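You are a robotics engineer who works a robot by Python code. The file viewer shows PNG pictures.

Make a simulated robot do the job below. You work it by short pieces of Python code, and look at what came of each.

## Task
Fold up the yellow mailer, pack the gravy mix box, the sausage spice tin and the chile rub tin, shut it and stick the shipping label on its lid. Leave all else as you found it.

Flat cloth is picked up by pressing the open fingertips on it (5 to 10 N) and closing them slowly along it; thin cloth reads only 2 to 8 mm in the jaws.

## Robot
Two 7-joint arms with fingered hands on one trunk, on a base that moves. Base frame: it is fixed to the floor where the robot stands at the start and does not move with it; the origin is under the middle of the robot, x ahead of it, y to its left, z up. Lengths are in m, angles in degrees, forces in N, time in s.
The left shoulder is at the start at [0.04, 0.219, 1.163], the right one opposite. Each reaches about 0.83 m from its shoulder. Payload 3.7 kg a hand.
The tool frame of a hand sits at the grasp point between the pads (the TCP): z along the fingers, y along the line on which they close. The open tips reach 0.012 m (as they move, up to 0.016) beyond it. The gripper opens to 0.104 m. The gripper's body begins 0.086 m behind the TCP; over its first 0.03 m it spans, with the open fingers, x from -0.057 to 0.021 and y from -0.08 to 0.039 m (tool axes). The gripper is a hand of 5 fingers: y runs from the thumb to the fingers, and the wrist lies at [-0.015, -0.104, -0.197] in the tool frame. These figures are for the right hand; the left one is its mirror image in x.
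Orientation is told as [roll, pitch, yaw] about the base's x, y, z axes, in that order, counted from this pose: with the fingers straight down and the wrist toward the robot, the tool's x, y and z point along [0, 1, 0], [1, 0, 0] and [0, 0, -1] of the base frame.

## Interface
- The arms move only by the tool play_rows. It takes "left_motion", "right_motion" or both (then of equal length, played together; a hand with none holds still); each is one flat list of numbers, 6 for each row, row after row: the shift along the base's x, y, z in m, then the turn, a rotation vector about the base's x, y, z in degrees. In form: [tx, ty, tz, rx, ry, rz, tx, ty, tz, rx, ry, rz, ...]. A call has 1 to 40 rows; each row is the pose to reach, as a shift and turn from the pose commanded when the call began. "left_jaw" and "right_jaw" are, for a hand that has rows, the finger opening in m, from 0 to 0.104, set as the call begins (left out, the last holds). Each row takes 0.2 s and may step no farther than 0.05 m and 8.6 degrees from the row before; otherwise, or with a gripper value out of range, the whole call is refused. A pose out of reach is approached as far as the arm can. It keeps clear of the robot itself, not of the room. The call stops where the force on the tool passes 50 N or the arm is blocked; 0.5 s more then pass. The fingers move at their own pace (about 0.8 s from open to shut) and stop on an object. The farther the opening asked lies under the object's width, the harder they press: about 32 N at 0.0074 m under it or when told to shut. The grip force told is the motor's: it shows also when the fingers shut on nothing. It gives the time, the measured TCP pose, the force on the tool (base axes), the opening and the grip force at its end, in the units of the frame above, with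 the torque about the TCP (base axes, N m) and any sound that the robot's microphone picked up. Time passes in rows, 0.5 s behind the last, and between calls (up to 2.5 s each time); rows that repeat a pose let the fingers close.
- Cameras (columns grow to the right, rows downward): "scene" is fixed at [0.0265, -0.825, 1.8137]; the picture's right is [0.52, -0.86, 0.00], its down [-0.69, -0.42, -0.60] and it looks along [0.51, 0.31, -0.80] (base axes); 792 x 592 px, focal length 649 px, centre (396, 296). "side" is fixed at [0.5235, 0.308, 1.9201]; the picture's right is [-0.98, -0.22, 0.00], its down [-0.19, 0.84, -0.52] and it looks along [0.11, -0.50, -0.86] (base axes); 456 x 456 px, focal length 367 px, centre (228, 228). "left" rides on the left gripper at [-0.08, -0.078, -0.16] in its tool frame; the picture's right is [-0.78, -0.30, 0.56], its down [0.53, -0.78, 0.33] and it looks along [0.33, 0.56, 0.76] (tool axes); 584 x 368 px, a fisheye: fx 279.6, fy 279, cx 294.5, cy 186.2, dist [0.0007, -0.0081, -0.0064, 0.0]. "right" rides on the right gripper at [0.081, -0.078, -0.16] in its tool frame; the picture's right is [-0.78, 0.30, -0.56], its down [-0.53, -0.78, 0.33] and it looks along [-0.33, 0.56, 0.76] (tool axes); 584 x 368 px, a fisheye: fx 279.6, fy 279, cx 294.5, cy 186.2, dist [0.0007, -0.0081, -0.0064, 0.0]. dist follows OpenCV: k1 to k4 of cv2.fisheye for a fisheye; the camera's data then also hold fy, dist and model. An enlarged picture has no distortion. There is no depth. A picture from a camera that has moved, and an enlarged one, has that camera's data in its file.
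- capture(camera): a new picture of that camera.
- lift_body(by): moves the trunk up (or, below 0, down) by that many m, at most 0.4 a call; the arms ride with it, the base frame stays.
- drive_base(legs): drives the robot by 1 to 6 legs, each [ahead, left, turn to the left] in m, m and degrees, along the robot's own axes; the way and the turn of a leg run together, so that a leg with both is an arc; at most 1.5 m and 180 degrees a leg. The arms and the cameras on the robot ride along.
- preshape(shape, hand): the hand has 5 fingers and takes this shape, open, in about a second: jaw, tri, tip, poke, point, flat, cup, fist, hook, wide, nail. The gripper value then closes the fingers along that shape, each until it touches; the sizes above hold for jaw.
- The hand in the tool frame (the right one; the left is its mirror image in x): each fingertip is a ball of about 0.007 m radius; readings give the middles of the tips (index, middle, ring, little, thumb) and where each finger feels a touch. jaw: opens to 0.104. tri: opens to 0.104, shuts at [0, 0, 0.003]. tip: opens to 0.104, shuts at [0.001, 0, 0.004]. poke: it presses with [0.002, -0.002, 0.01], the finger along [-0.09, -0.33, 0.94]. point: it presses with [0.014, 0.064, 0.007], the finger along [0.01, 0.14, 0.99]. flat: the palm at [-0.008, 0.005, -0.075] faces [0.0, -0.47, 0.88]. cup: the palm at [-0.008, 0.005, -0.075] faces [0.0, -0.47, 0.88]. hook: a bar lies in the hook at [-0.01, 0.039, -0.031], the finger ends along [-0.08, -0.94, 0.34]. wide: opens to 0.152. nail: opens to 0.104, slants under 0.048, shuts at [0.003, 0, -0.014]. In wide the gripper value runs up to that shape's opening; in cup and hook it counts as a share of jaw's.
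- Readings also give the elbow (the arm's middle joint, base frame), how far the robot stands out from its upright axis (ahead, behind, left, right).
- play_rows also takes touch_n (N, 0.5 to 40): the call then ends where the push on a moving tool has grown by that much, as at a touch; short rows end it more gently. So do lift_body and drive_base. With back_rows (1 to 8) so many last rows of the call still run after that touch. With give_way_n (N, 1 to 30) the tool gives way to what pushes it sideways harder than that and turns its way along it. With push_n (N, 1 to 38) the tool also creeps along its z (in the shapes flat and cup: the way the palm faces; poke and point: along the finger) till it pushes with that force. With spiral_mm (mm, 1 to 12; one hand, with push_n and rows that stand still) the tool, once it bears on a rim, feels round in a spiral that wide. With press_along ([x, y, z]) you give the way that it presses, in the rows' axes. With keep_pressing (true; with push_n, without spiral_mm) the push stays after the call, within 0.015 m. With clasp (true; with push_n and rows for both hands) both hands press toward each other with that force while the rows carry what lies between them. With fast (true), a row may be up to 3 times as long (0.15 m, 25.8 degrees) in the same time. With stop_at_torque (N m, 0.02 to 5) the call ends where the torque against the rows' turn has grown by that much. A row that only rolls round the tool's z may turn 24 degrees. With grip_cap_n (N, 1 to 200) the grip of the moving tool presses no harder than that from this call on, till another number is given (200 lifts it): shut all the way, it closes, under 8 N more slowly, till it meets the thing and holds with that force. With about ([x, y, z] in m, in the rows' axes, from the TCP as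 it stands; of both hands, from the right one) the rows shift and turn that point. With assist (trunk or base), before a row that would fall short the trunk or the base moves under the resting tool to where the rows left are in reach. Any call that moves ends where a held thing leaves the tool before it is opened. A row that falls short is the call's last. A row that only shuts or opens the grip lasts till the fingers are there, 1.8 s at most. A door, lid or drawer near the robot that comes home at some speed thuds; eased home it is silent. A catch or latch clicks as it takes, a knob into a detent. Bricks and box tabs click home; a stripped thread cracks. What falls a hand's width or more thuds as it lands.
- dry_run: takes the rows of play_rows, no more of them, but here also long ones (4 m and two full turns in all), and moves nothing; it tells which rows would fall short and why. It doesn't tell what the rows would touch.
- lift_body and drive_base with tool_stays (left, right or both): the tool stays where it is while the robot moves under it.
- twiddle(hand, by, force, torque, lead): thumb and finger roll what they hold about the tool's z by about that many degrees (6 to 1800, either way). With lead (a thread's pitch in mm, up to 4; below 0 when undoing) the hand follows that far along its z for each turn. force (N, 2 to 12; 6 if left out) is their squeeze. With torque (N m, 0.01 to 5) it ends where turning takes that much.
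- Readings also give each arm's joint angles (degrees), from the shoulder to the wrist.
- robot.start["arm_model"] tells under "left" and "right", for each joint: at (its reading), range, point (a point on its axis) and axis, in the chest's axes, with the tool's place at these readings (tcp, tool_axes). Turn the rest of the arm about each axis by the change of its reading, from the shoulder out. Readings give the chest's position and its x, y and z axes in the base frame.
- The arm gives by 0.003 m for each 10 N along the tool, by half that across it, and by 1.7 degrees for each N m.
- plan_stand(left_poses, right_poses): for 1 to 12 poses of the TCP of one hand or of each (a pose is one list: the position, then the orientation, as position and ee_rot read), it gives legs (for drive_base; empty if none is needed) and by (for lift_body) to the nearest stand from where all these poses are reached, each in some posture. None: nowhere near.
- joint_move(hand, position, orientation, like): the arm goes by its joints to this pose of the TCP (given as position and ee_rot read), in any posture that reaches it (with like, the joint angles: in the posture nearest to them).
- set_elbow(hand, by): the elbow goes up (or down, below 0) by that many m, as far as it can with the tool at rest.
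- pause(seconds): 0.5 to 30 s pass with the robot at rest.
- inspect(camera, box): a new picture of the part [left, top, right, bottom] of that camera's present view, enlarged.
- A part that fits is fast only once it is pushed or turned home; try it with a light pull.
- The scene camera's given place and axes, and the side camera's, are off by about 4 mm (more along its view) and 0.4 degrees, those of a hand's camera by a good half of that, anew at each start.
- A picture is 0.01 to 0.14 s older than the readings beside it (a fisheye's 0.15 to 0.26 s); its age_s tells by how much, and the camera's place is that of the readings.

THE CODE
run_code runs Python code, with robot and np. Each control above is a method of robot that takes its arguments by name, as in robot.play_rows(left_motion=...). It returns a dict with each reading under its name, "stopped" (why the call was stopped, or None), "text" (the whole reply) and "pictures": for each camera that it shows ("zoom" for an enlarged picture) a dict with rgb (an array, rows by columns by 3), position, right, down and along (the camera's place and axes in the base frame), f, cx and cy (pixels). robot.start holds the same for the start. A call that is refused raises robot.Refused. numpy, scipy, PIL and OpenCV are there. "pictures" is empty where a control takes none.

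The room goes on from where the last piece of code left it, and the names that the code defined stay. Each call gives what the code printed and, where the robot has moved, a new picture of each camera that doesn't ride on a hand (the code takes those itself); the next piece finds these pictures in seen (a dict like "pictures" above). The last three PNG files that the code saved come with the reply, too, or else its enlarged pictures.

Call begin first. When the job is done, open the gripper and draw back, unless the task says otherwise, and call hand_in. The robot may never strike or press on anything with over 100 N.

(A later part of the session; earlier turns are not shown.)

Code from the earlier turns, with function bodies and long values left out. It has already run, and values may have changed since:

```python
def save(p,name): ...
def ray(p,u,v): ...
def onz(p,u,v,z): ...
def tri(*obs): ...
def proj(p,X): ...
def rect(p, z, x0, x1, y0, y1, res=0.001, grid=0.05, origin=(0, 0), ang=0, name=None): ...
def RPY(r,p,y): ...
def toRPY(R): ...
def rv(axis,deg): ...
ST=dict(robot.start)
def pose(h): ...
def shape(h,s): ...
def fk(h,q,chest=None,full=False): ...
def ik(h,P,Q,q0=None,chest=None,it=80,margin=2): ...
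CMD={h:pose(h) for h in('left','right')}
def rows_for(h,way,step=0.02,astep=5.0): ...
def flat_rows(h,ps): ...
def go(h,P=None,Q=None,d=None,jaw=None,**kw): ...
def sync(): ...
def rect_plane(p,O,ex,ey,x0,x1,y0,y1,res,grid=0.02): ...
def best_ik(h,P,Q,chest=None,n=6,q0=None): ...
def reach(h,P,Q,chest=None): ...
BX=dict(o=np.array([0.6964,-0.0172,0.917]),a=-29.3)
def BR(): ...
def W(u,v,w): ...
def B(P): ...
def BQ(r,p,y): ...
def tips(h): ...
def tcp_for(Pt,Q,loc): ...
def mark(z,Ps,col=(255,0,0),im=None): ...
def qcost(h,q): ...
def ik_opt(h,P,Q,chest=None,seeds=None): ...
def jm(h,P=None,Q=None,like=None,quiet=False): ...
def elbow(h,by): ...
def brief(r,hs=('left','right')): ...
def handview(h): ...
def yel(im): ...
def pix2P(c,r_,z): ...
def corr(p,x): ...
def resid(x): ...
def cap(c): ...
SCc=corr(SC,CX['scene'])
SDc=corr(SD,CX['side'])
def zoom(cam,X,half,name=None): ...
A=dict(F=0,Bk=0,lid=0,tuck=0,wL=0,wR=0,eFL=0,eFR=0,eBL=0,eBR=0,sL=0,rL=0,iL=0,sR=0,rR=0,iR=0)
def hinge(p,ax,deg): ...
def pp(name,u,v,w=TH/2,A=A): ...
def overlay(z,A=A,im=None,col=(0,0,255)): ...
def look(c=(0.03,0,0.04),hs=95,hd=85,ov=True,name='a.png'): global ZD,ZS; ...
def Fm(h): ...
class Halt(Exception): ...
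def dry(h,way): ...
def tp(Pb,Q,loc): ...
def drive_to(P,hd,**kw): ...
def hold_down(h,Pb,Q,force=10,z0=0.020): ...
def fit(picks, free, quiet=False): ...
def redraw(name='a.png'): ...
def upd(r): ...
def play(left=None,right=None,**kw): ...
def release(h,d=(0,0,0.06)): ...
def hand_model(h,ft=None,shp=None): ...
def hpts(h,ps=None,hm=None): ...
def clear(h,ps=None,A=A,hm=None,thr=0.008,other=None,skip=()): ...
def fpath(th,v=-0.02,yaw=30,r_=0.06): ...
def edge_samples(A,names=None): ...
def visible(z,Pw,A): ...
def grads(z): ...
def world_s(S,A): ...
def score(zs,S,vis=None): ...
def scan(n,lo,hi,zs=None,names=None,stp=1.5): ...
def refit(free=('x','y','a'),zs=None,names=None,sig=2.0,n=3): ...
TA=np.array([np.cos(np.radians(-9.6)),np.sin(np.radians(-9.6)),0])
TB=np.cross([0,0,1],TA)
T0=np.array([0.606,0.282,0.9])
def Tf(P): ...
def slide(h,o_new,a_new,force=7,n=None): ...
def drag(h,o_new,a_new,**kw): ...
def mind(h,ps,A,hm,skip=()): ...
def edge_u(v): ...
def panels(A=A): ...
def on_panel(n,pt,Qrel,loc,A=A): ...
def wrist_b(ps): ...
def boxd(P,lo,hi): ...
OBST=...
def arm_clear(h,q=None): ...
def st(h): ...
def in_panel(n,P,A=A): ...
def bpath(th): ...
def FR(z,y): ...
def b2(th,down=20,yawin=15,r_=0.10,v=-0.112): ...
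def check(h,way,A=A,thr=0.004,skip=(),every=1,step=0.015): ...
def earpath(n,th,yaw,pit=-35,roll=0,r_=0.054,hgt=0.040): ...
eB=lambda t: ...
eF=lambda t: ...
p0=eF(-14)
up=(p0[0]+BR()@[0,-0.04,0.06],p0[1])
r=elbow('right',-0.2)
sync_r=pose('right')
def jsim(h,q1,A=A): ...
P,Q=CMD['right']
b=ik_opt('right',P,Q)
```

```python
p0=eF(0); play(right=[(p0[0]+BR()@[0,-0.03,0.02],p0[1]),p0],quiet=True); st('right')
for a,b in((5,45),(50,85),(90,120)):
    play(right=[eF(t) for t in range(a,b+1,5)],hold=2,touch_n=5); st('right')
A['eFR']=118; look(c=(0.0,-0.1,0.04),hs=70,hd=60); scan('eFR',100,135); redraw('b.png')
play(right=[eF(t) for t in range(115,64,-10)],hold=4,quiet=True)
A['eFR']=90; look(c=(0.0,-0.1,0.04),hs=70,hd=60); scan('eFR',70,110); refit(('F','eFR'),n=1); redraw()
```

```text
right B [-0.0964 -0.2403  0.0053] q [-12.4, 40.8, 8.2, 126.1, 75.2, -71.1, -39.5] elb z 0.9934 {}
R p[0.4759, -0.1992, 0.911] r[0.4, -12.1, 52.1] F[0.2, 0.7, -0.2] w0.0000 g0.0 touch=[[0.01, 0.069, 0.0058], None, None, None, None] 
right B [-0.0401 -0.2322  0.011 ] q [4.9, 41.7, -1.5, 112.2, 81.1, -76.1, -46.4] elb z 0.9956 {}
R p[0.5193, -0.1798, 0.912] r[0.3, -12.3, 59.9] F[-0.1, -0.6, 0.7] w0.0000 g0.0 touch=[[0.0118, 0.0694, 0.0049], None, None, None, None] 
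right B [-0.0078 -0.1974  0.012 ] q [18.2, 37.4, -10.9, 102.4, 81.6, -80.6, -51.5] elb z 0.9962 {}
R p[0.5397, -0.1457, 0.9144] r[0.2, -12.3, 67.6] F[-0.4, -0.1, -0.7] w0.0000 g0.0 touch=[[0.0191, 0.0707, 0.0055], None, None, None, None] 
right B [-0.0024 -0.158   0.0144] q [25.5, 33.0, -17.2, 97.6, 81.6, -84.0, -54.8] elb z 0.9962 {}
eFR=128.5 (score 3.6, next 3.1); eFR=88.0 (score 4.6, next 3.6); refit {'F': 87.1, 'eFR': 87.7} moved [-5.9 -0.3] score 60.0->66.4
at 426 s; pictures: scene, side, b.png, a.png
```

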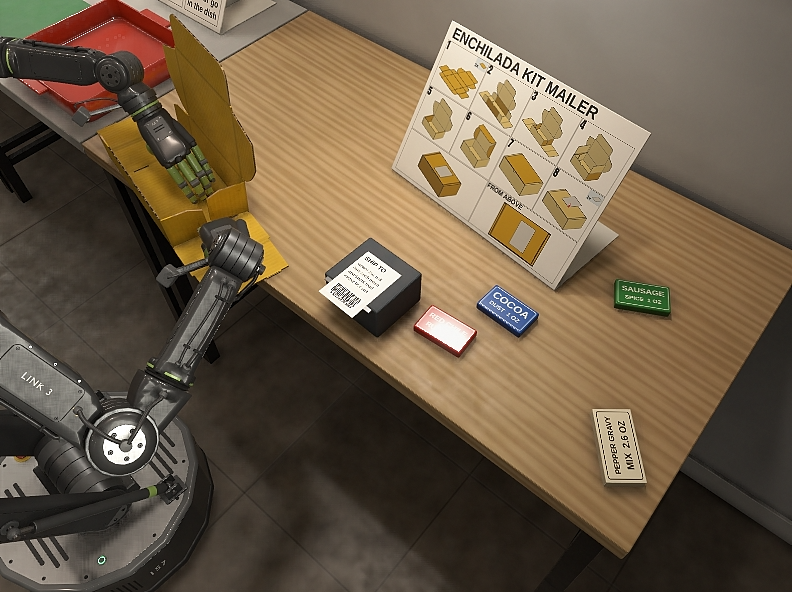

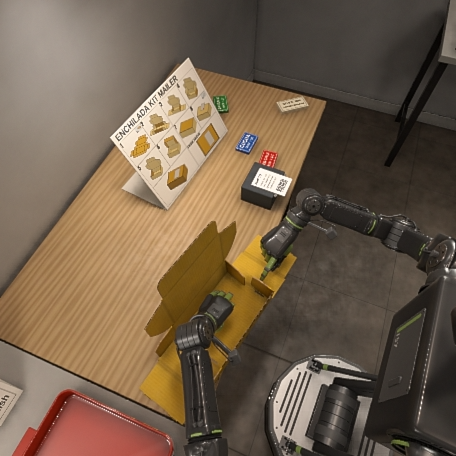

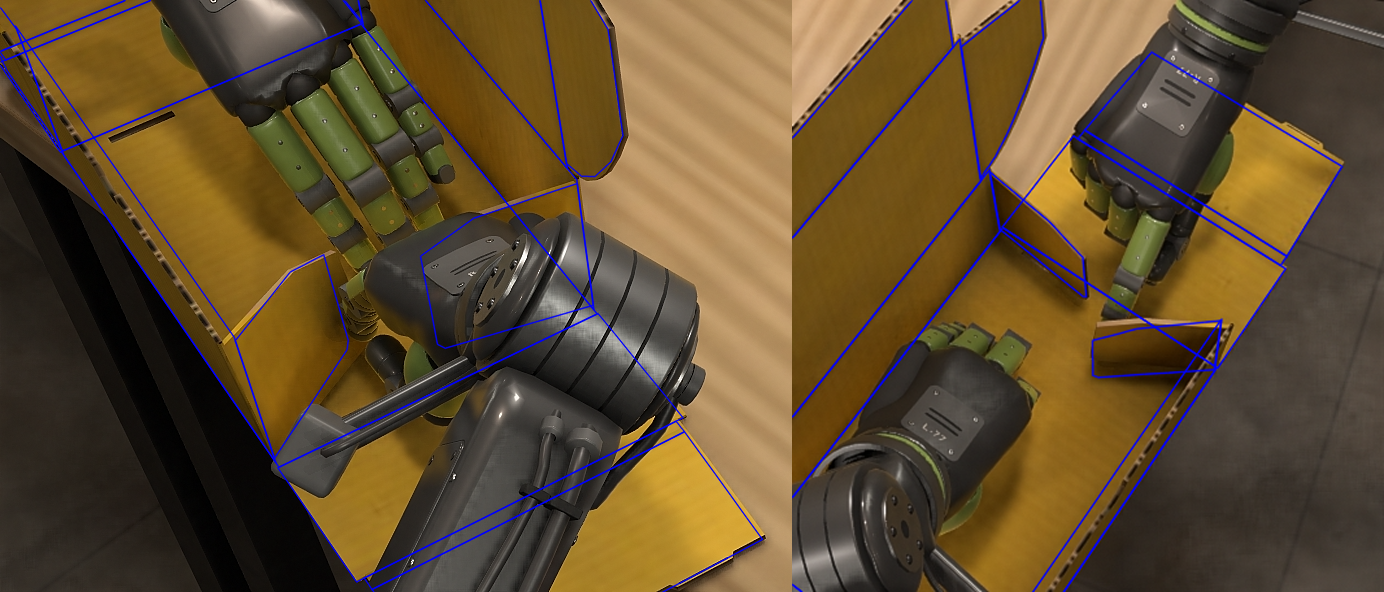

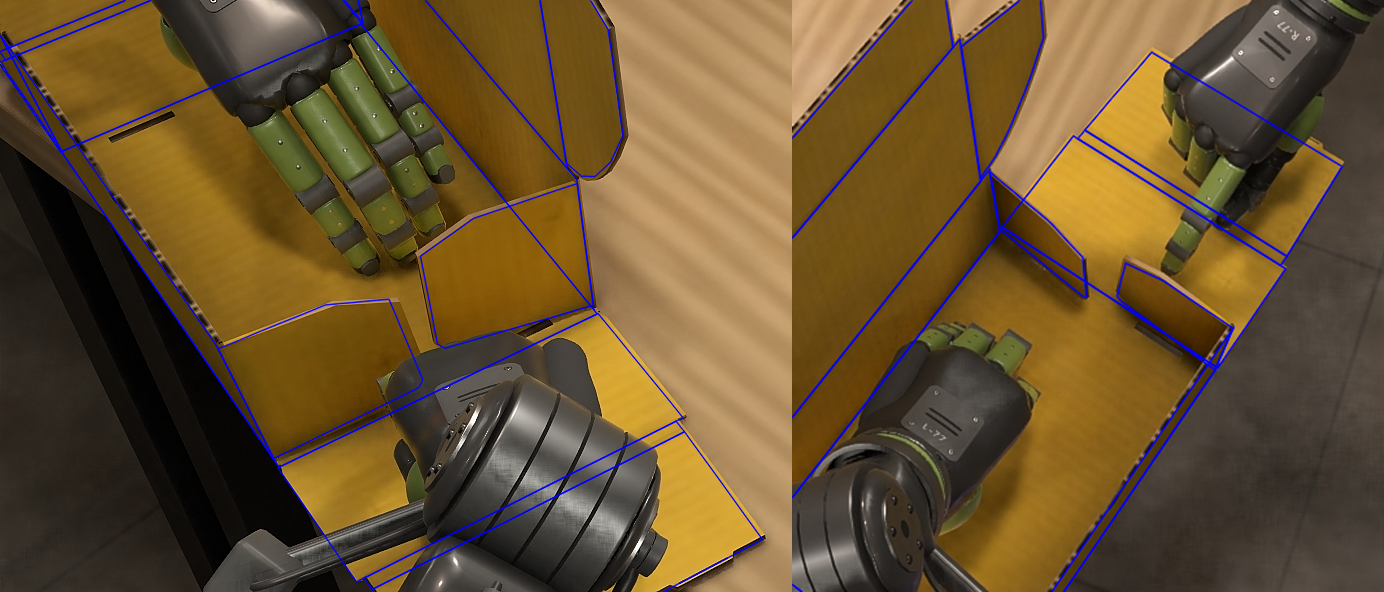

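```python
go('right',d=BR()@[-0.01,-0.05,0.02],quiet=True); go('right',d=BR()@[-0.04,-0.03,0.07],quiet=True); st('right')
release('left',(0,0,0.02)); go('left',jaw=0.104,hold=2,quiet=True)
Q=BQ(5,0,-90); f1=np.array(ST['left_fingertips'][1])
w_=[tp((0.026,-0.05,0.03),Q,f1),tp((0.026,-0.095,0.03),Q,f1)]; play(left=w_,quiet=True,step=0.01)
ps=tp((0.026,-0.1105,0.03),Q,f1); print(clear('left',ps,dict(A,eBR=90)))
play(left=[ps],step=0.003,hold=2); print(B(tips('left')[1]))
play(left=[tp((0.02,-0.06,0.035),Q,f1)],quiet=True)
A['eBR']=91; look(c=(0.0,-0.1,0.04),hs=70,hd=60); refit(('x','y','a'),n=2); scan('eBR',75,105); refit(('F','Bk','eFR','eBR'),n=2); redraw()
```

```text
right B [-0.0734 -0.2984  0.1009] q [0.2, 52.3, 16.1, 118.0, 98.2, -86.0, -45.6] elb z 1.0383 {}
mid2-eBR -8, mid3-eBR -7, mid1-eBR -5
L p[0.594, -0.055, 0.9311] r[4.7, 0.2, -113.0] F[0.5, 0.7, 0.2] w0.1015 g0.1 
[ 0.0239 -0.1121  0.0282]
refit {'x': 603.0, 'y': -3.1, 'a': -22.9} moved [-0.8 -1.9  0.5] score 62.1->65.0
eBR=90.0 (score 6.2, next 4.1); refit {'F': 87.0, 'Bk': 84.7, 'eFR': 89.3, 'eBR': 89.7} moved [-0.1  0.1  1.6 -0.3] score 65.9->66.1
at 437 s; pictures: scene, side, a.png
```

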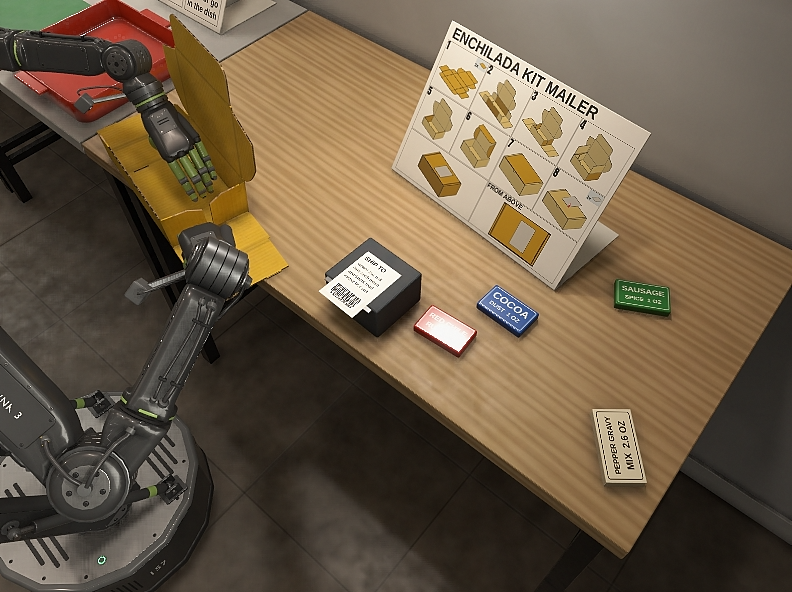

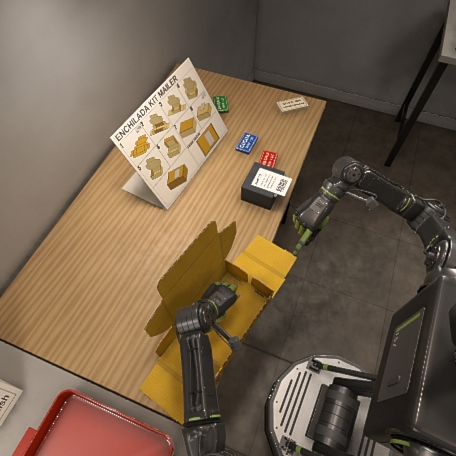

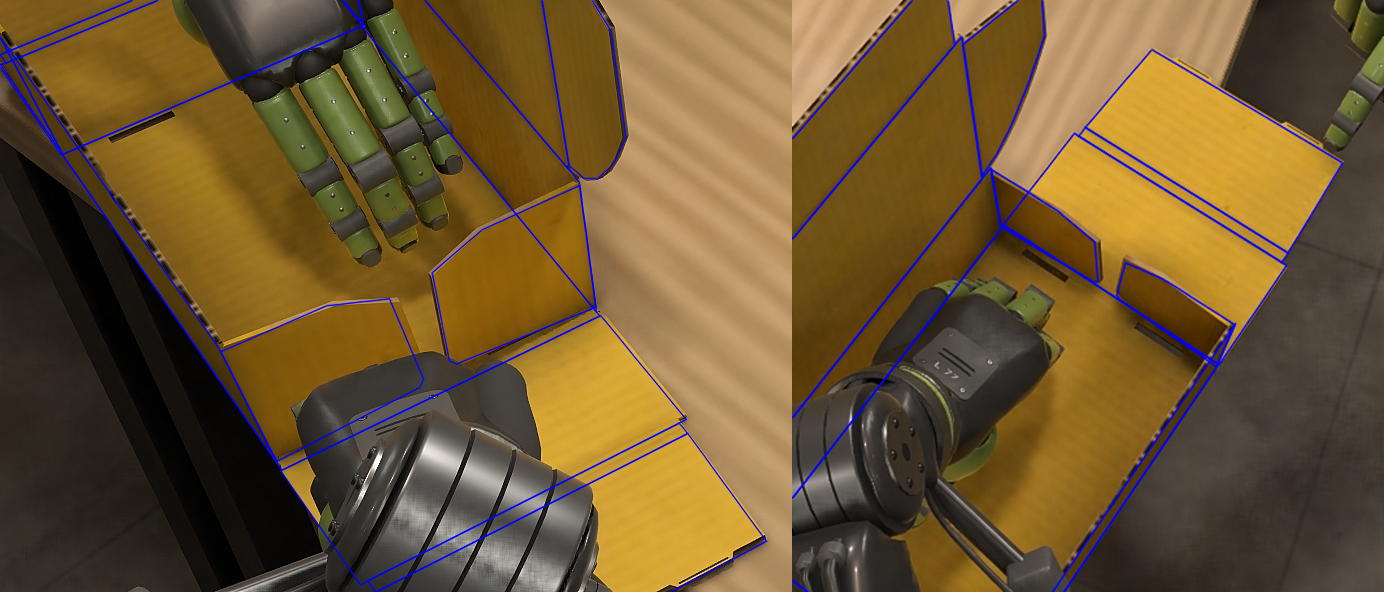

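```python
wl=[(W(0.0,0.0,0.13),BQ(8,0,-88)),(W(-0.06,0.28,0.15),BQ(0,-10,-70))]; check('left',wl); play(left=wl,quiet=True); st('left')
shape('right','jaw'); go('right',jaw=0.04,hold=3,quiet=True)
def wall_grip(v,hgt,yaw=0,dp=0): return (pp('F',-0.0775-hgt,v),BQ(0,A['F']-90+dp,yaw))
g=wall_grip(0.02,0.04); up=(g[0]+[0,0,0.075],g[1]); wr=[(W(-0.10,-0.15,0.13),BQ(0,-5,35)),up,g]
check('right',wr); dry('right',wr)
```

```text
obst {} q end [ 69.  66. -63.  90. 122. -74. -62.]
left B [-0.0617  0.2818  0.1493] q [69.4, 66.8, -62.1, 90.4, 122.2, -74.3, -60.9] elb z 1.1878 {}
  row 7 / 28  IK!
  row 8 / 28  IK!
  row 9 / 28  IK!
  row 10 / 28  IK!
  row 11 / 28  IK!
  row 12 / 28  IK!
  row 13 / 28  IK!
  obst {} q end [  99.    4. -116.  115.   53.  -86.  129.]
right hand would fall short: row 1, 2 (row 1: joint 4 at its end (1 is at the shoulder); short by 0.037 m and 11.0 degrees; another posture of the arm reaches the last pose; with assist the robot looks for a place from which the rows are in reach)
right fingertips at the last pose, as now bent (base frame): [[0.566, 0.042, 0.939], [0.56, 0.026, 0.939], [0.554, 0.011, 0.943], [0.548, -0.003, 0.955], [0.513, 0.058, 0.938]]
at 445 s; pictures: scene, side
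```

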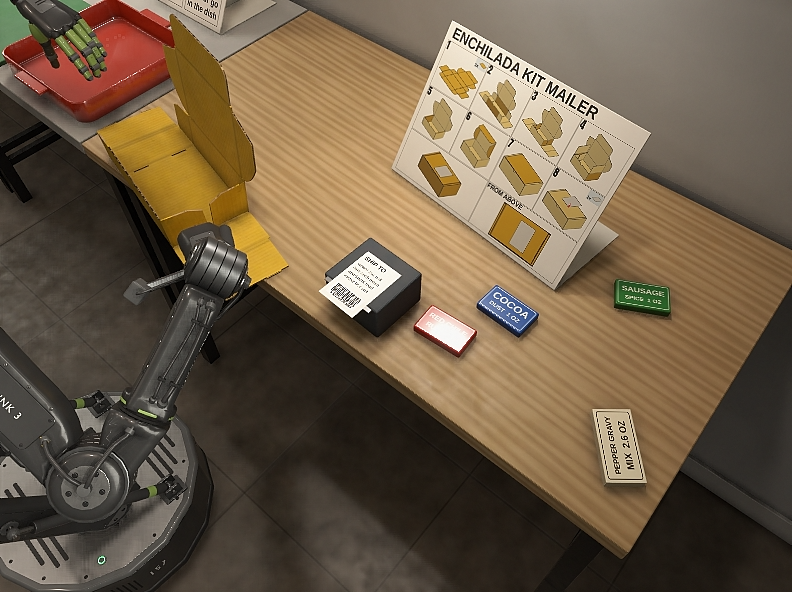

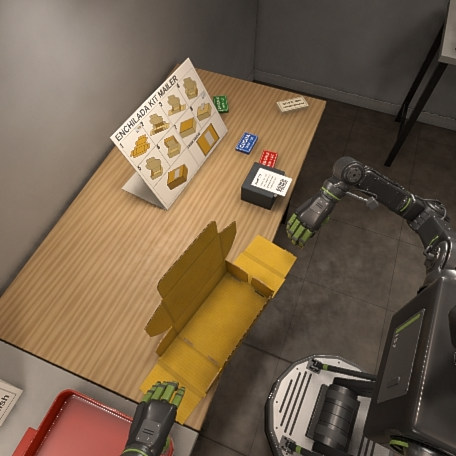

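```python
o_new=T0+0.043*TA-0.31*TB
drive_to(o_new-0.545*TA,-9.6); st('left'); st('right')
wr=[(W(-0.08,-0.12,0.13),BQ(0,-5,35)),up,g]
check('right',wr); dry('right',wr)
```

```text
base [0.0584, 0.0631, -9.4] boxframe [-0.5275 -0.1507] None [0.0579, 0.0611, 1.226]
left B [-0.1425  0.2276  0.1508] q [69.5, 66.5, -62.1, 90.2, 122.2, -74.3, -60.8] elb z 1.1867 {}
right B [-0.1175 -0.3486  0.101 ] q [0.4, 52.5, 16.2, 117.9, 98.5, -86.3, -45.4] elb z 1.0413 {}
  obst {} q end [  61.    2.  -77.   94.   20. -105.   88.]
every row is in reach
right fingertips at the last pose, as now bent (base frame): [[0.565, 0.041, 0.938], [0.559, 0.026, 0.938], [0.553, 0.011, 0.943], [0.547, -0.004, 0.955], [0.512, 0.057, 0.937]]
at 447 s; pictures: scene, side
```

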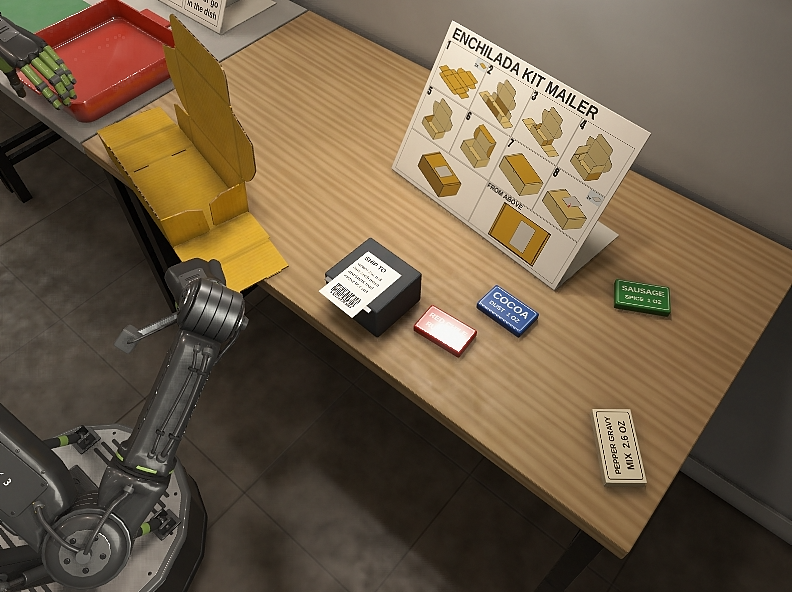

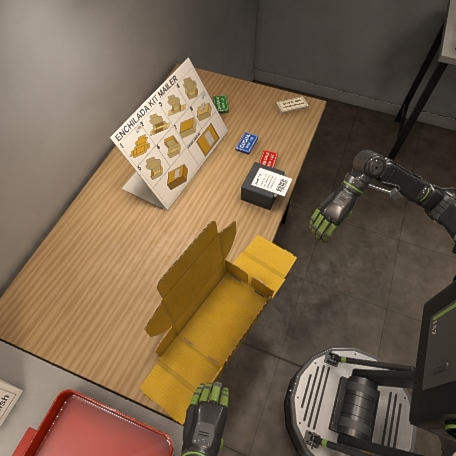

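```python
play(right=wr[:2],quiet=True); play(right=wr[2:],step=0.012,quiet=True); st('right')
go('right',jaw=0.0,grip_cap_n=10,hold=5); print(ST['right_fingertips'])
drag('right',o_new.copy(),-9.6); st('right')
go('right',jaw=0.035,hold=4,quiet=True); go('right',d=[0,0,0.07],quiet=True)
look(c=(0.0,0,0.1),hs=125,hd=110); refit(('x','y','a'),sig=4,n=5); scan('Bk',75,100); scan('F',80,98); refit(('x','y','a','Bk','lid','F','eBR','eFR'),sig=1.5,n=2); redraw(); print([round(edge_u(v),4) for v in(-0.24,0,0.24)],Tf(BX['o']))
```

```text
right B [-0.0785  0.0195  0.0417] q [61.2, 1.9, -76.6, 94.2, 20.0, -105.9, 88.4] elb z 1.0784 {}
R p[0.5382, 0.0454, 0.9417] r[-0.3, -3.1, -23.0] F[0.9, 0.5, 0.0] w0.0001 g9.7 touch=[[0.0071, 0.0007, 0.0034], [-0.0113, -0.0001, 0.0036], [-0.0273, -0.001, 0.0004], [-0.0422, -0.0015, -0.0125], [0.0, -0.0022, 0.0029]] 
[[0.0068, 0.0058, 0.0038], [-0.0114, 0.0053, 0.004], [-0.0281, 0.0036, -0.0001], [-0.043, 0.0025, -0.0126], [-0.0008, -0.0078, 0.0036]]
R p[0.5225, 0.0035, 0.9415] r[-0.4, -3.1, -9.7] F[-0.5, 0.3, -0.3] w0.0001 g10.0 touch=[[0.0073, 0.002, 0.0034], [-0.0111, 0.0002, 0.0028], [-0.0269, -0.002, 0.0004], None, [-0.0002, -0.0018, 0.0031]] 
right B [-0.0789  0.0215  0.0415] q [61.1, 15.1, -76.7, 107.6, 23.9, -97.6, 79.2] elb z 1.0784 {}
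refit {'x': 590.3, 'y': -36.1, 'a': -15.9} moved [ -6.4  -5.3 -18.9] score 50.1->116.6
Bk=85.5 (score 57.0, next 36.0); F=90.5 (score 14.3, next 10.7); refit {'x': 592.0, 'y': -36.3, 'a': -15.8, 'Bk': 86.5, 'lid': -0.2, 'F': 89.0, 'eBR': 88.6, 'eFR': 85.4} moved [ 1.8 -0.2  0.4  1.  -1.5 -1.5 -1.1 -3.9] score 113.1->120.3
[np.float64(-0.0136), np.float64(-0.0395), np.float64(-0.0654)] [ 0.0393 -0.3162  0.    ]
at 462 s; pictures: scene, side, a.png
```

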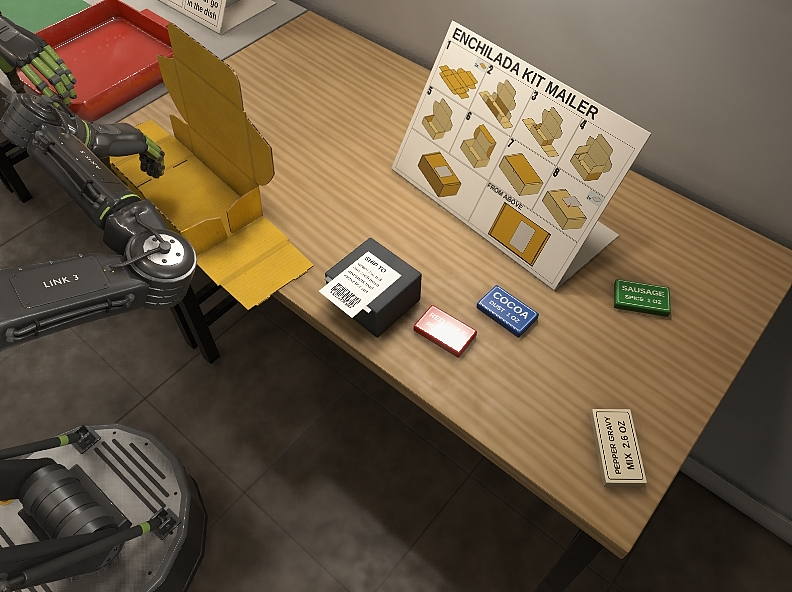

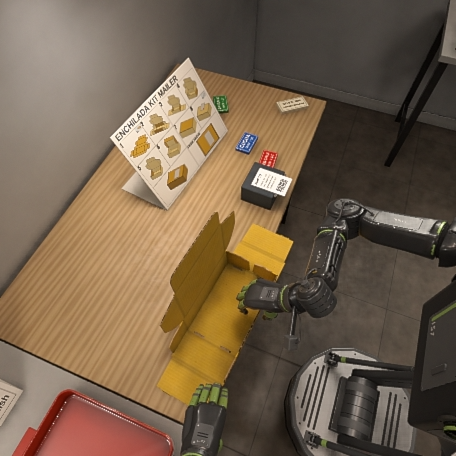

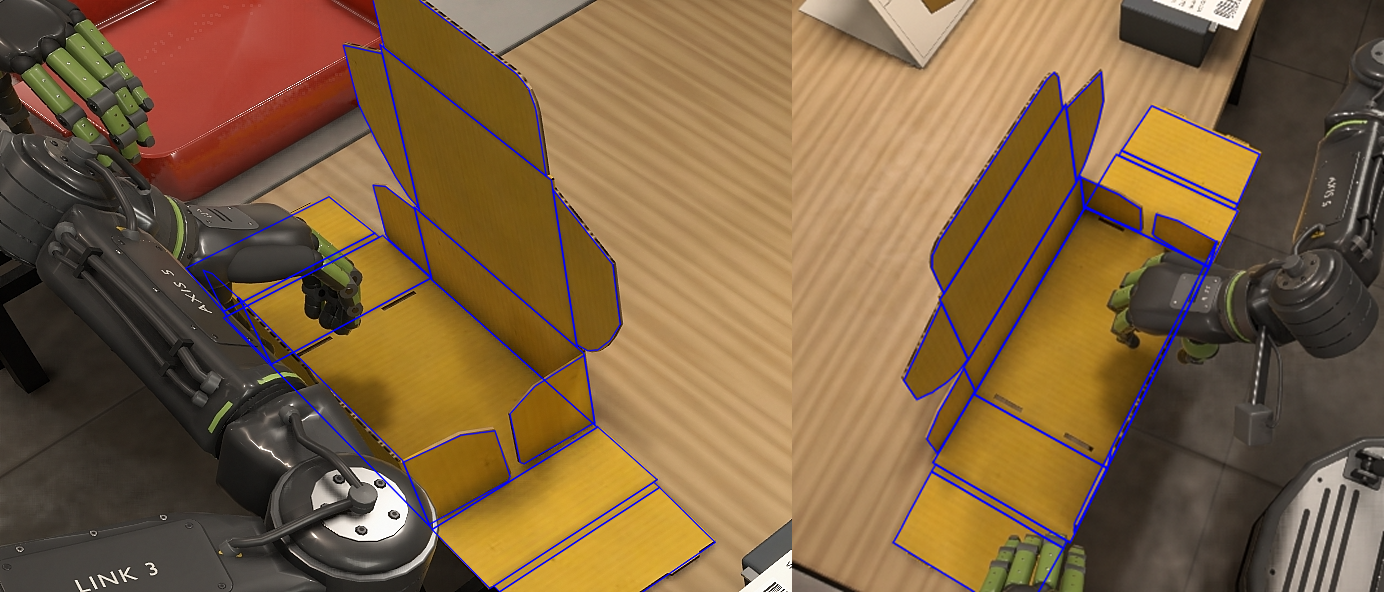

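```python
g=wall_grip(0.02,0.04,yaw=6.2); play(right=[g],step=0.012,quiet=True)
go('right',jaw=0.0,grip_cap_n=10,hold=5,quiet=True)
drag('right',T0+0.044*TA-0.31*TB,-9.0); st('right')
go('right',jaw=0.035,hold=4,quiet=True); go('right',d=[0,0,0.07],quiet=True)
look(c=(0.0,0,0.1),hs=125,hd=110); refit(('x','y','a'),sig=3,n=4); refit(('x','y','a','Bk','lid','F','eBR','eFR'),sig=1.5,n=2); print([round(edge_u(v),4) for v in(-0.24,0,0.24)],Tf(BX['o']))
go('right',jaw=0.104,grip_cap_n=200,hold=3,quiet=True); ft=np.array(ST['right_fingertips']); midR=(ft[1]+ft[4])/2
QR=BQ(-6,0,88); wayR=[tp((-0.03,-0.02,0.14),BQ(0,0,50),midR),tp((0.0,-0.025,0.11),QR,midR),tp((0.005,-0.025,0.018),QR,midR)]
check('right',wayR); dry('right',wayR); os_=None
```

```text
R p[0.5241, 0.0011, 0.9421] r[-0.3, -1.0, -3.1] F[-0.5, 0.0, 1.1] w0.0000 g10.1 touch=[[0.007, 0.0028, 0.005], [-0.0094, -0.0016, 0.0035], [-0.0263, -0.0051, 0.0], None, [0.0004, -0.002, 0.0032]] 
right B [-0.0777  0.0202  0.0421] q [61.4, 17.3, -75.6, 107.3, 27.9, -92.1, 72.5] elb z 1.0827 {}
refit {'x': 593.8, 'y': -36.8, 'a': -14.6} moved [ -3.9  -5.8 -16.9] score 56.4->118.1
refit {'x': 594.1, 'y': -36.9, 'a': -14.6, 'Bk': 86.6, 'lid': -0.2, 'F': 90.2, 'eBR': 87.5, 'eFR': 85.4} moved [ 0.3 -0.1  0.1  0.1  0.   1.2 -1.2 -0. ] score 119.0->119.6
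[np.float64(-0.0206), np.float64(-0.0416), np.float64(-0.0626)] [ 0.0415 -0.3164  0.    ]
  obst {} q end [ 62.  25. -65.  77.  82. -63. -43.]
every row is in reach
right fingertips at the last pose, as now bent (base frame): [[0.599, -0.003, 0.916], [0.616, -0.008, 0.917], [0.631, -0.011, 0.923], [0.643, -0.018, 0.943], [0.571, -0.117, 0.918]]
at 477 s; pictures: scene, side, a.png
```

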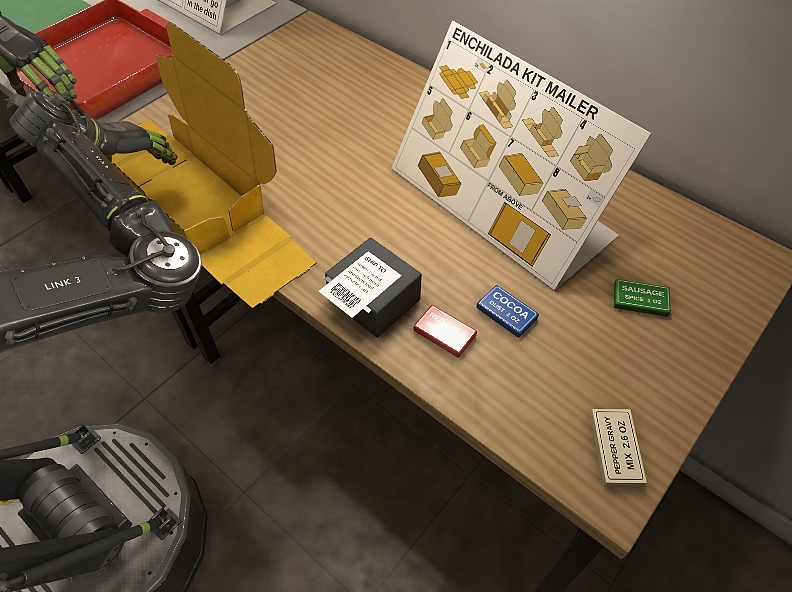

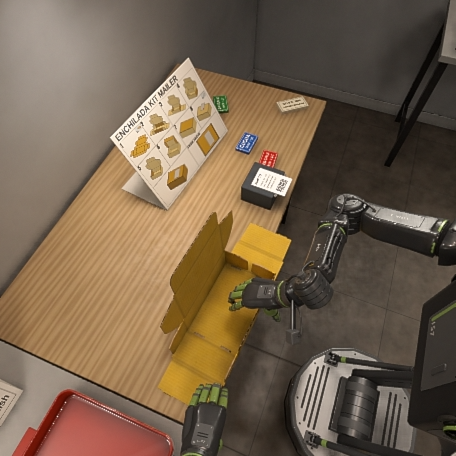

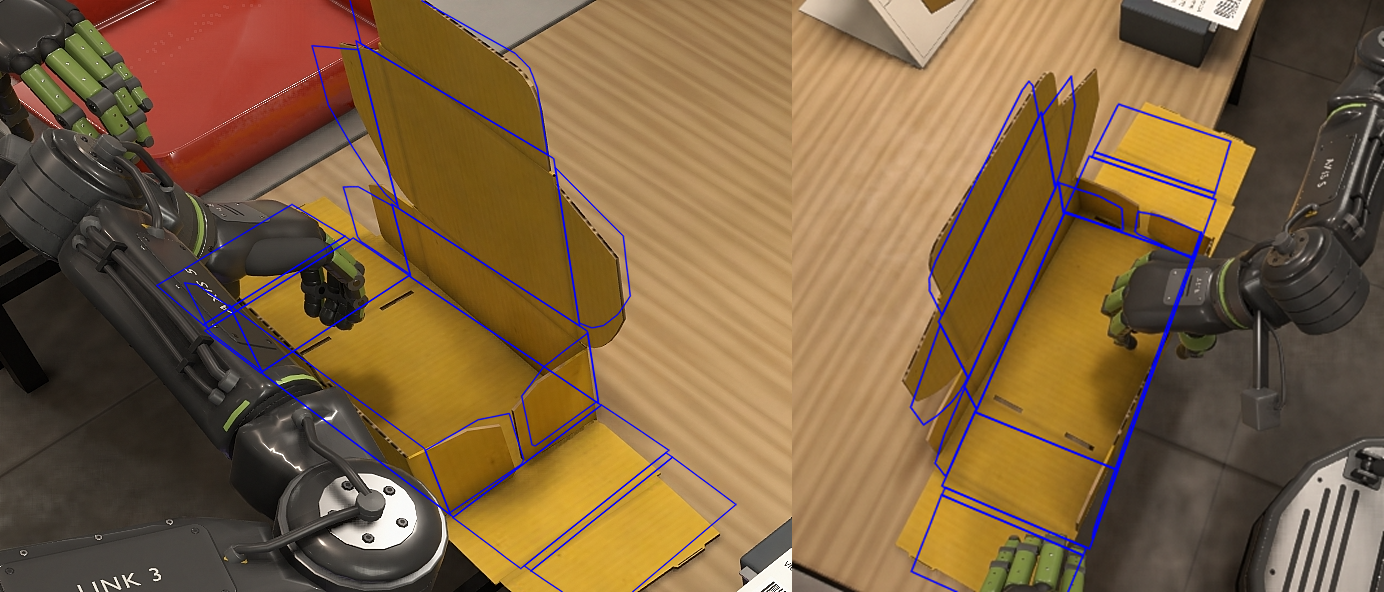

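```python
play(right=wayR,quiet=True); go('right',push_n=20,keep_pressing=True,press_along=[0,0,-1],hold=8); st('right')
shape('left','point'); upd(robot.pause(seconds=0.5)); print(ST['left_fingertips'][0], B(np.r_[ST['robot x, y, heading'][:2],0.9]))
eFL=lambda t: earpath('eFL',t,-np.interp(t,[0,60,125],[55,72,92]),pit=-12,r_=0.061,hgt=np.interp(t,[0,40,125],[0.017,0.024,0.03]))
eBL=lambda t: earpath('eBL',t,-np.interp(t,[0,45,90,125],[80,72,66,64]),pit=-12,r_=0.061,hgt=np.interp(t,[0,40,125],[0.017,0.024,0.03]))
for nm,f_ in(('eBL',eBL),('eFL',eFL)):
    for th in (-14,0,40,90,121):
        A2=dict(A,eBL=90 if nm=='eFL' else 0);A2[nm]=max(0,th); ps=f_(th); b=ik_opt('left',*ps); print(nm,th,clear('left',ps,A2),wrist_b(ps),None if b is None else (b[1].round(),arm_clear('left',b[1])))
```

```text
R p[0.5903, -0.0586, 0.9128] r[-6.5, -1.6, 73.1] F[-3.5, -3.6, 20.0] w0.0968 g0.0 touch=[None, [-0.0056, 0.0611, 0.0115], None, None, [0.0004, -0.0606, 0.0072]] 
right B [ 0.0018 -0.022   0.0128] q [60.1, 23.8, -62.8, 76.0, 81.1, -62.4, -44.9] elb z 1.0871 {}
[-0.0138, 0.063, 0.0012] [-0.5434 -0.0382  0.    ]
eBL -14  [0.0654 0.377  0.175 ] None
eBL 0 idx2-eBL -3, idx3-eBL -1, idx1-eBL 4 [0.0509 0.381  0.1758] None
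eBL 40 idx3-eBL 1, idx2-eBL 3 [-0.0146  0.3665  0.1852] (array([ 59.,  21., -21.,  37.,  77., -87., -83.]), {'dish': 56})
eBL 90 idx3-eBL 1, idx2-eBL 8 [-0.066   0.3142  0.1904] (array([ 42.,  21., -13.,  68.,  69., -86., -62.]), {'dish': 56})
eBL 121 idx3-eBL 1 [-0.0675  0.2788  0.1924] (array([ 40.,  16., -10.,  72.,  63., -86., -58.]), {})
eFL -14  [-0.2192  0.3427  0.1764] (array([ 12.,  30.,   3., 105.,  71., -84., -48.]), {})
eFL 0 idx3-eFL 0, idx2-eFL 4 [-0.2047  0.3467  0.1764] (array([ 15.,  30.,   2., 101.,  70., -85., -49.]), {})
eFL 40 idx3-eFL 1, idx2-eFL 7 [-0.1282  0.3582  0.1833] (array([ 31.,  32., -11.,  82.,  79., -86., -60.]), {})
eFL 90 idx3-eFL 1 [-0.0486  0.3298  0.1867] (array([ 50.,  28., -30.,  60.,  88., -87., -75.]), {'dish': 54})
eFL 121 idx3-eFL 1, idx2-eFL 7 [-0.0187  0.2996  0.1889] (array([ 58.,  25., -43.,  51.,  97., -87., -83.]), {})
at 488 s; pictures: scene, side
```

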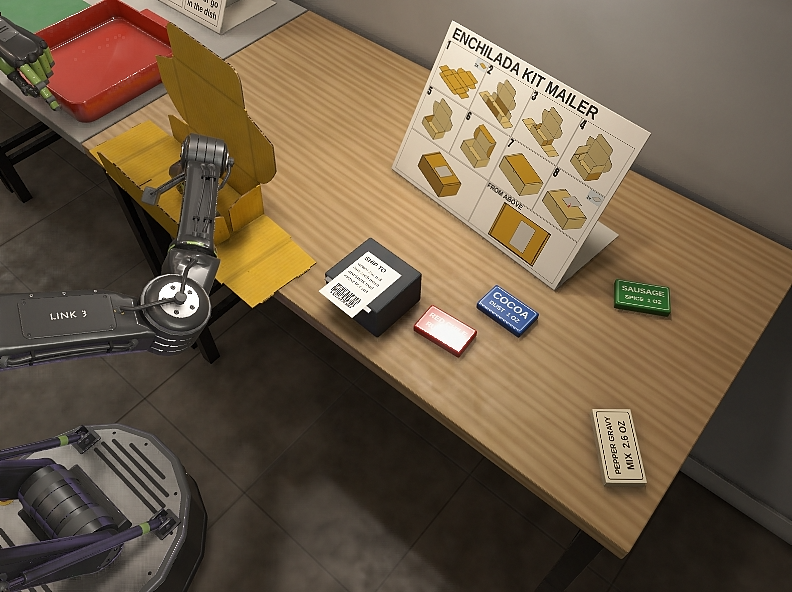

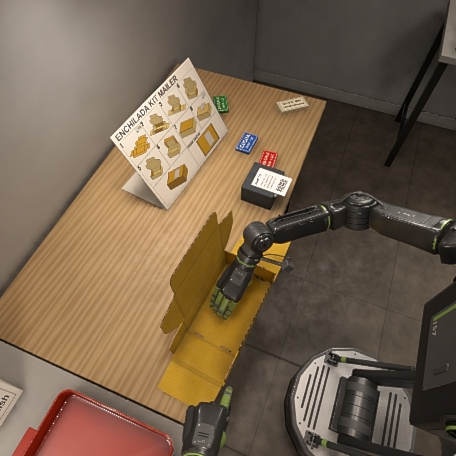

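```python
p_,e_=tri((SCc,189,43),(SDc,66,392)); print('dish rim',Tf(p_),e_)
release('right',(0,0,0.014))
drive_to(W(-0.49,0.0,0),-17,tool_stays='both'); st('left'); st('right')
play(right=[wayR[-1]],quiet=True,step=0.005); go('right',push_n=20,keep_pressing=True,press_along=[0,0,-1],hold=8,quiet=True)
eBL=lambda t: earpath('eBL',t,-np.interp(t,[0,45,90,125],[88,74,66,64]),pit=-12,r_=0.061,hgt=np.interp(t,[0,40,125],[0.017,0.024,0.03]))
p0=eBL(-14); pre=(p0[0]+BR()@[0,0.04,0.005],p0[1]); up=(pre[0]+BR()@[-0.04,0,0.08],pre[1])
check('left',[up,pre,p0]); dry('left',[up,pre,p0]+[eBL(t) for t in range(0,126,10)])
```

```text
dish rim [0.3329 0.0492 0.0499] [0.0048, 0.0048]
base [0.1171, 0.0864, -17.1] boxframe [-0.4927 -0.001 ] None [0.1192, 0.0873, 1.2277]
left B [-0.1095  0.2822  0.1501] q [61.4, 88.8, -60.8, 113.2, 127.6, -61.1, -57.3] elb z 1.2246 {}
right B [-0.0013 -0.0241  0.0142] q [58.6, 23.9, -64.6, 85.9, 79.7, -65.1, -42.0] elb z 1.0809 {}
  row 18 / 22  IK!
  row 19 / 22  IK!
  row 20 / 22  IK!
  obst {'hand-dish': 31} q end [  73.   21.  -63.    8.  115.  -89. -106.]
left hand would fall short: row 2 (row 2: the arm is stretched; short by 0.013 m and 0.0 degrees; another posture of the arm reaches the last pose; with assist the robot looks for a place from which the rows are in reach)
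left fingertips at the last pose, as now bent (base frame): [[0.639, 0.05, 0.935], [0.647, 0.133, 0.977], [0.661, 0.14, 0.981], [0.673, 0.143, 0.985], [0.628, 0.085, 0.954]]
at 496 s; pictures: scene, side
```

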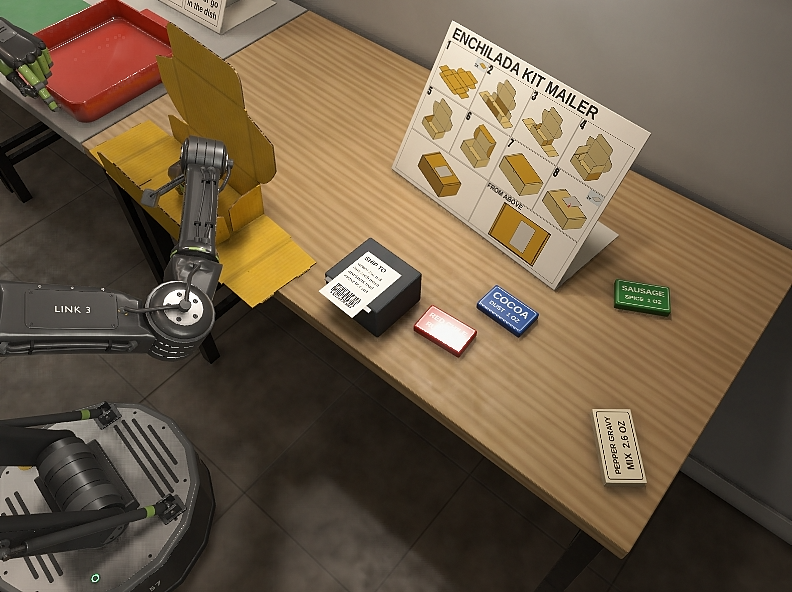

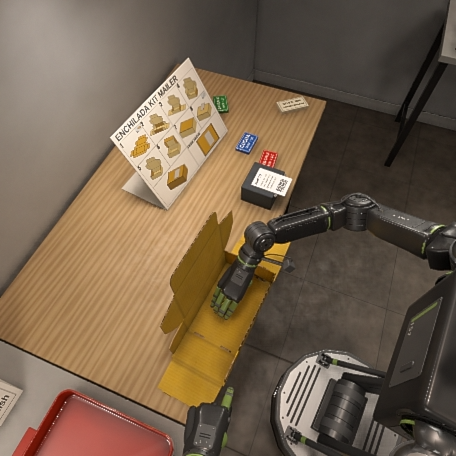

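```python
elbow('left',-0.10)
p0=eBL(-7); pre=(p0[0]+BR()@[0,0.024,0.003],p0[1]); up=(pre[0]+BR()@[-0.04,0.01,0.08],pre[1])
check('left',[up,pre,p0])
play(left=[up],quiet=True); st('left'); play(left=[pre,p0],quiet=True,step=0.012); st('left')
for a,b in((0,40),(45,85),(90,120)):
    play(left=[eBL(t) for t in range(a,b+1,5)],hold=2,touch_n=5); st('left')
play(left=[eBL(t) for t in range(115,64,-10)],hold=4,quiet=True)
A['eBL']=90; look(c=(0.0,0.1,0.04),hs=70,hd=60); refit(('x','y','a'),n=2); scan('eBL',70,110); refit(('Bk','eBL'),n=1); redraw()
```

```text
left elbow [0.3443, 0.5594, 1.1349] [10.6, 71.5, 3.1, 113.0, 112.7, -77.7, -47.2]
  obst {'hand-dish': 31} q end [ 65.  25. -35.  24.  90. -91. -98.]
left B [0.0669 0.2736 0.0868] q [57.6, 38.9, -28.7, 54.6, 95.3, -97.8, -79.3] elb z 1.1044 {}
left B [0.1066 0.239  0.0055] q [63.1, 26.0, -32.1, 27.4, 88.6, -91.5, -96.2] elb z 1.1102 {'dish': 52}
L p[0.6964, 0.1767, 0.913] r[0.2, -11.9, -90.3] F[2.1, 0.4, -0.2] w0.0960 g0.0 touch=[[-0.02, 0.0673, -0.0008], None, None, None, None] 
left B [0.0451 0.2325 0.013 ] q [39.5, 41.7, -26.5, 73.8, 93.0, -78.2, -66.2] elb z 1.0503 {'dish': 42}
L p[0.651, 0.1505, 0.9181] r[-0.1, -11.8, -81.7] F[-0.2, 1.1, 0.9] w0.0000 g0.1 touch=[[-0.0191, 0.0694, 0.005], None, None, None, None] 
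left B [0.0078 0.1957 0.0181] q [29.6, 45.5, -25.0, 93.8, 86.6, -67.6, -46.8] elb z 1.039 {'dish': 52}
L p[0.6403, 0.112, 0.9229] r[0.3, -11.8, -79.2] F[-0.3, 0.6, -0.4] w0.0000 g0.0 touch=[[-0.0102, 0.0686, 0.0049], None, None, None, None] 
left B [0.0072 0.1557 0.0229] q [30.5, 42.7, -27.8, 98.3, 79.6, -65.1, -37.5] elb z 1.0279 {'dish': 59}
refit {'x': 593.1, 'y': -36.4, 'a': -14.7} moved [-1.   0.5 -0.2] score 51.5->53.5
eBL=82.0 (score 4.8, next 2.7); refit {'Bk': 87.5, 'eBL': 82.6} moved [0.9 0.6] score 55.2->58.1
at 517 s; pictures: scene, side, a.png
```

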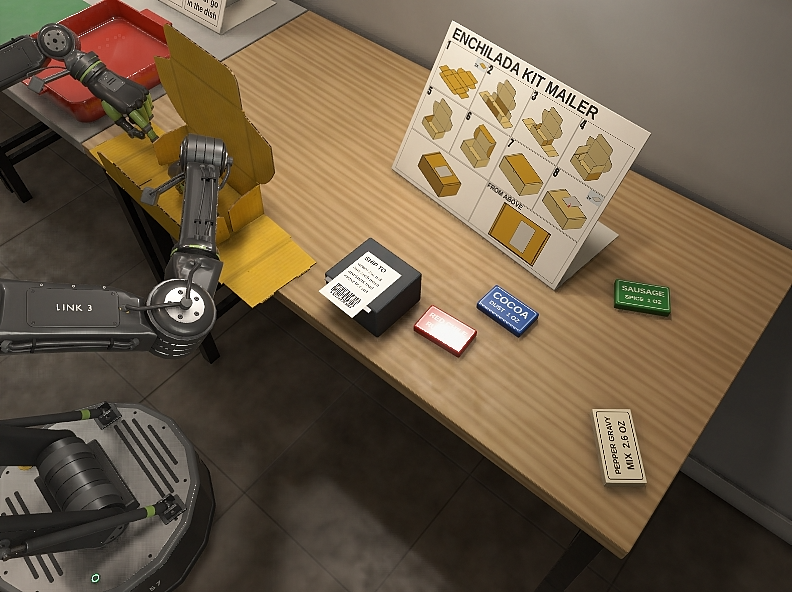

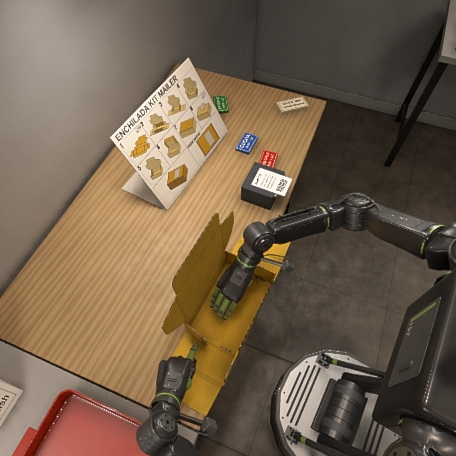

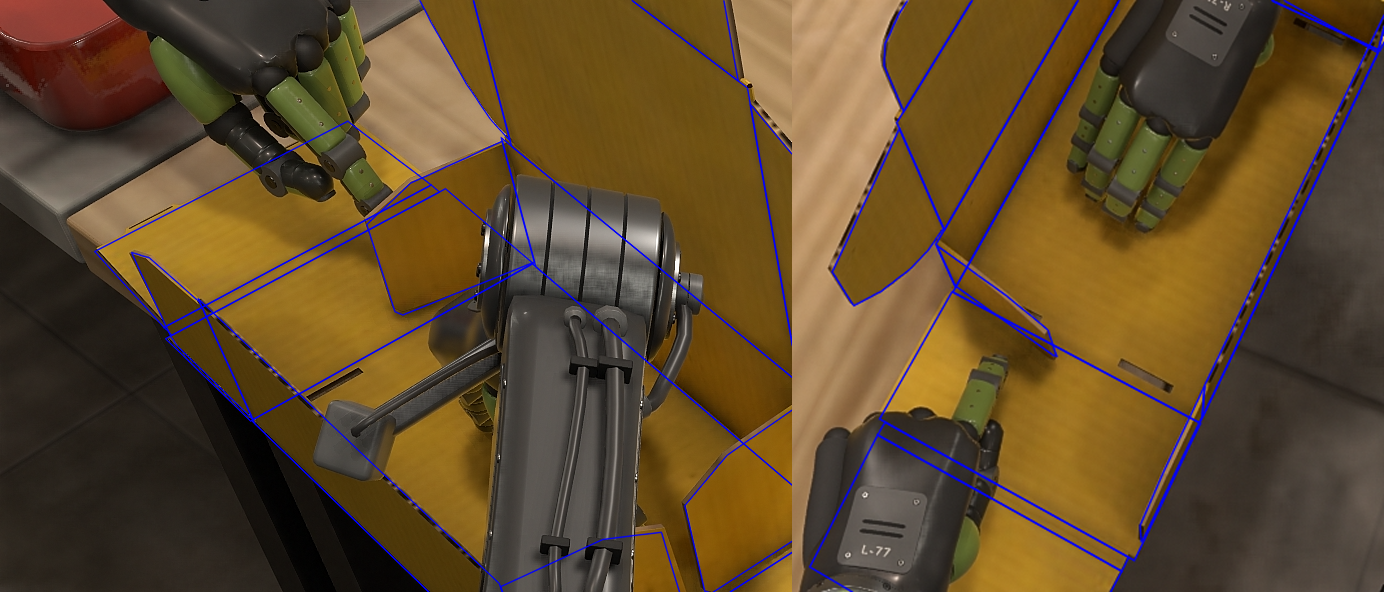

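```python
play(left=[eBL(t) for t in list(range(80,126,10))+[127]],hold=3,touch_n=5,quiet=True)
play(left=[eBL(t) for t in range(120,64,-10)],hold=1,quiet=True); A['eBL']=89
p0=eFL(-10); w_=[(CMD['left'][0]+BR()@[-0.01,0.06,0.01],CMD['left'][1]),(p0[0]+BR()@[-0.005,0.05,0.01],p0[1]),p0]
check('left',w_); play(left=w_,quiet=True); st('left')
if ST['left_joint angles'][1]>70: elbow('left',-0.08)
for a,b in((0,40),(45,85),(90,125)):
    play(left=[eFL(t) for t in list(range(a,b-4,5))+[min(b,123)]],hold=2,touch_n=5); st('left')
play(left=[eFL(t) for t in range(115,64,-10)],hold=4,quiet=True)
A['eFL']=90; look(c=(0.0,0.1,0.04),hs=70,hd=60); refit(('x','y','a'),n=2); scan('eBL',70,110); scan('eFL',70,110); refit(('Bk','F','eBL','eFL'),n=1); redraw()
```

```text
obst {'hand-dish': 30} q end [-15.  68.  -4. 123.  85. -42. -32.]
left B [-0.1203  0.2329  0.0072] q [-14.8, 68.0, -3.6, 123.1, 85.0, -41.7, -31.9] elb z 1.106 {}
L p[0.5963, 0.2055, 0.9107] r[-0.3, -12.1, -81.0] F[-0.2, -0.3, -0.1] w0.0001 g0.0 touch=[[-0.0109, 0.07, 0.0052], None, None, None, None] 
left B [-0.0582  0.2348  0.0107] q [12.5, 57.8, -17.0, 105.2, 94.6, -60.6, -49.6] elb z 1.0665 {'dish': 60}
L p[0.628, 0.159, 0.9128] r[-0.2, -12.1, -94.3] F[-0.7, 1.8, -1.0] w0.0001 g0.0 touch=[[-0.0097, 0.0701, 0.0053], None, None, None, None] 
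left B [-0.0158  0.1978  0.0128] q [30.7, 46.1, -26.4, 90.3, 94.8, -74.7, -60.5] elb z 1.0446 {'dish': 48}
L p[0.6258, 0.118, 0.916] r[0.0, -12.3, -106.1] F[0.0, 0.5, 0.4] w0.0960 g0.0 touch=[[-0.0195, 0.0677, 0.0057], None, None, None, None] 
left B [-0.0075  0.1576  0.016 ] q [38.8, 38.5, -31.7, 83.1, 94.8, -82.4, -67.3] elb z 1.038 {'dish': 42}
refit {'x': 593.6, 'y': -36.3, 'a': -14.7} moved [ 0.5  0.1 -0.2] score 55.7->56.5
eBL=88.0 (score 4.9, next 2.5); eFL=80.5 (score 4.5, next 2.9); refit {'Bk': 87.3, 'F': 89.5, 'eBL': 89.0, 'eFL': 79.8} moved [-0.2 -0.7  1.  -0.7] score 57.4->59.0
at 540 s; pictures: scene, side, a.png
```

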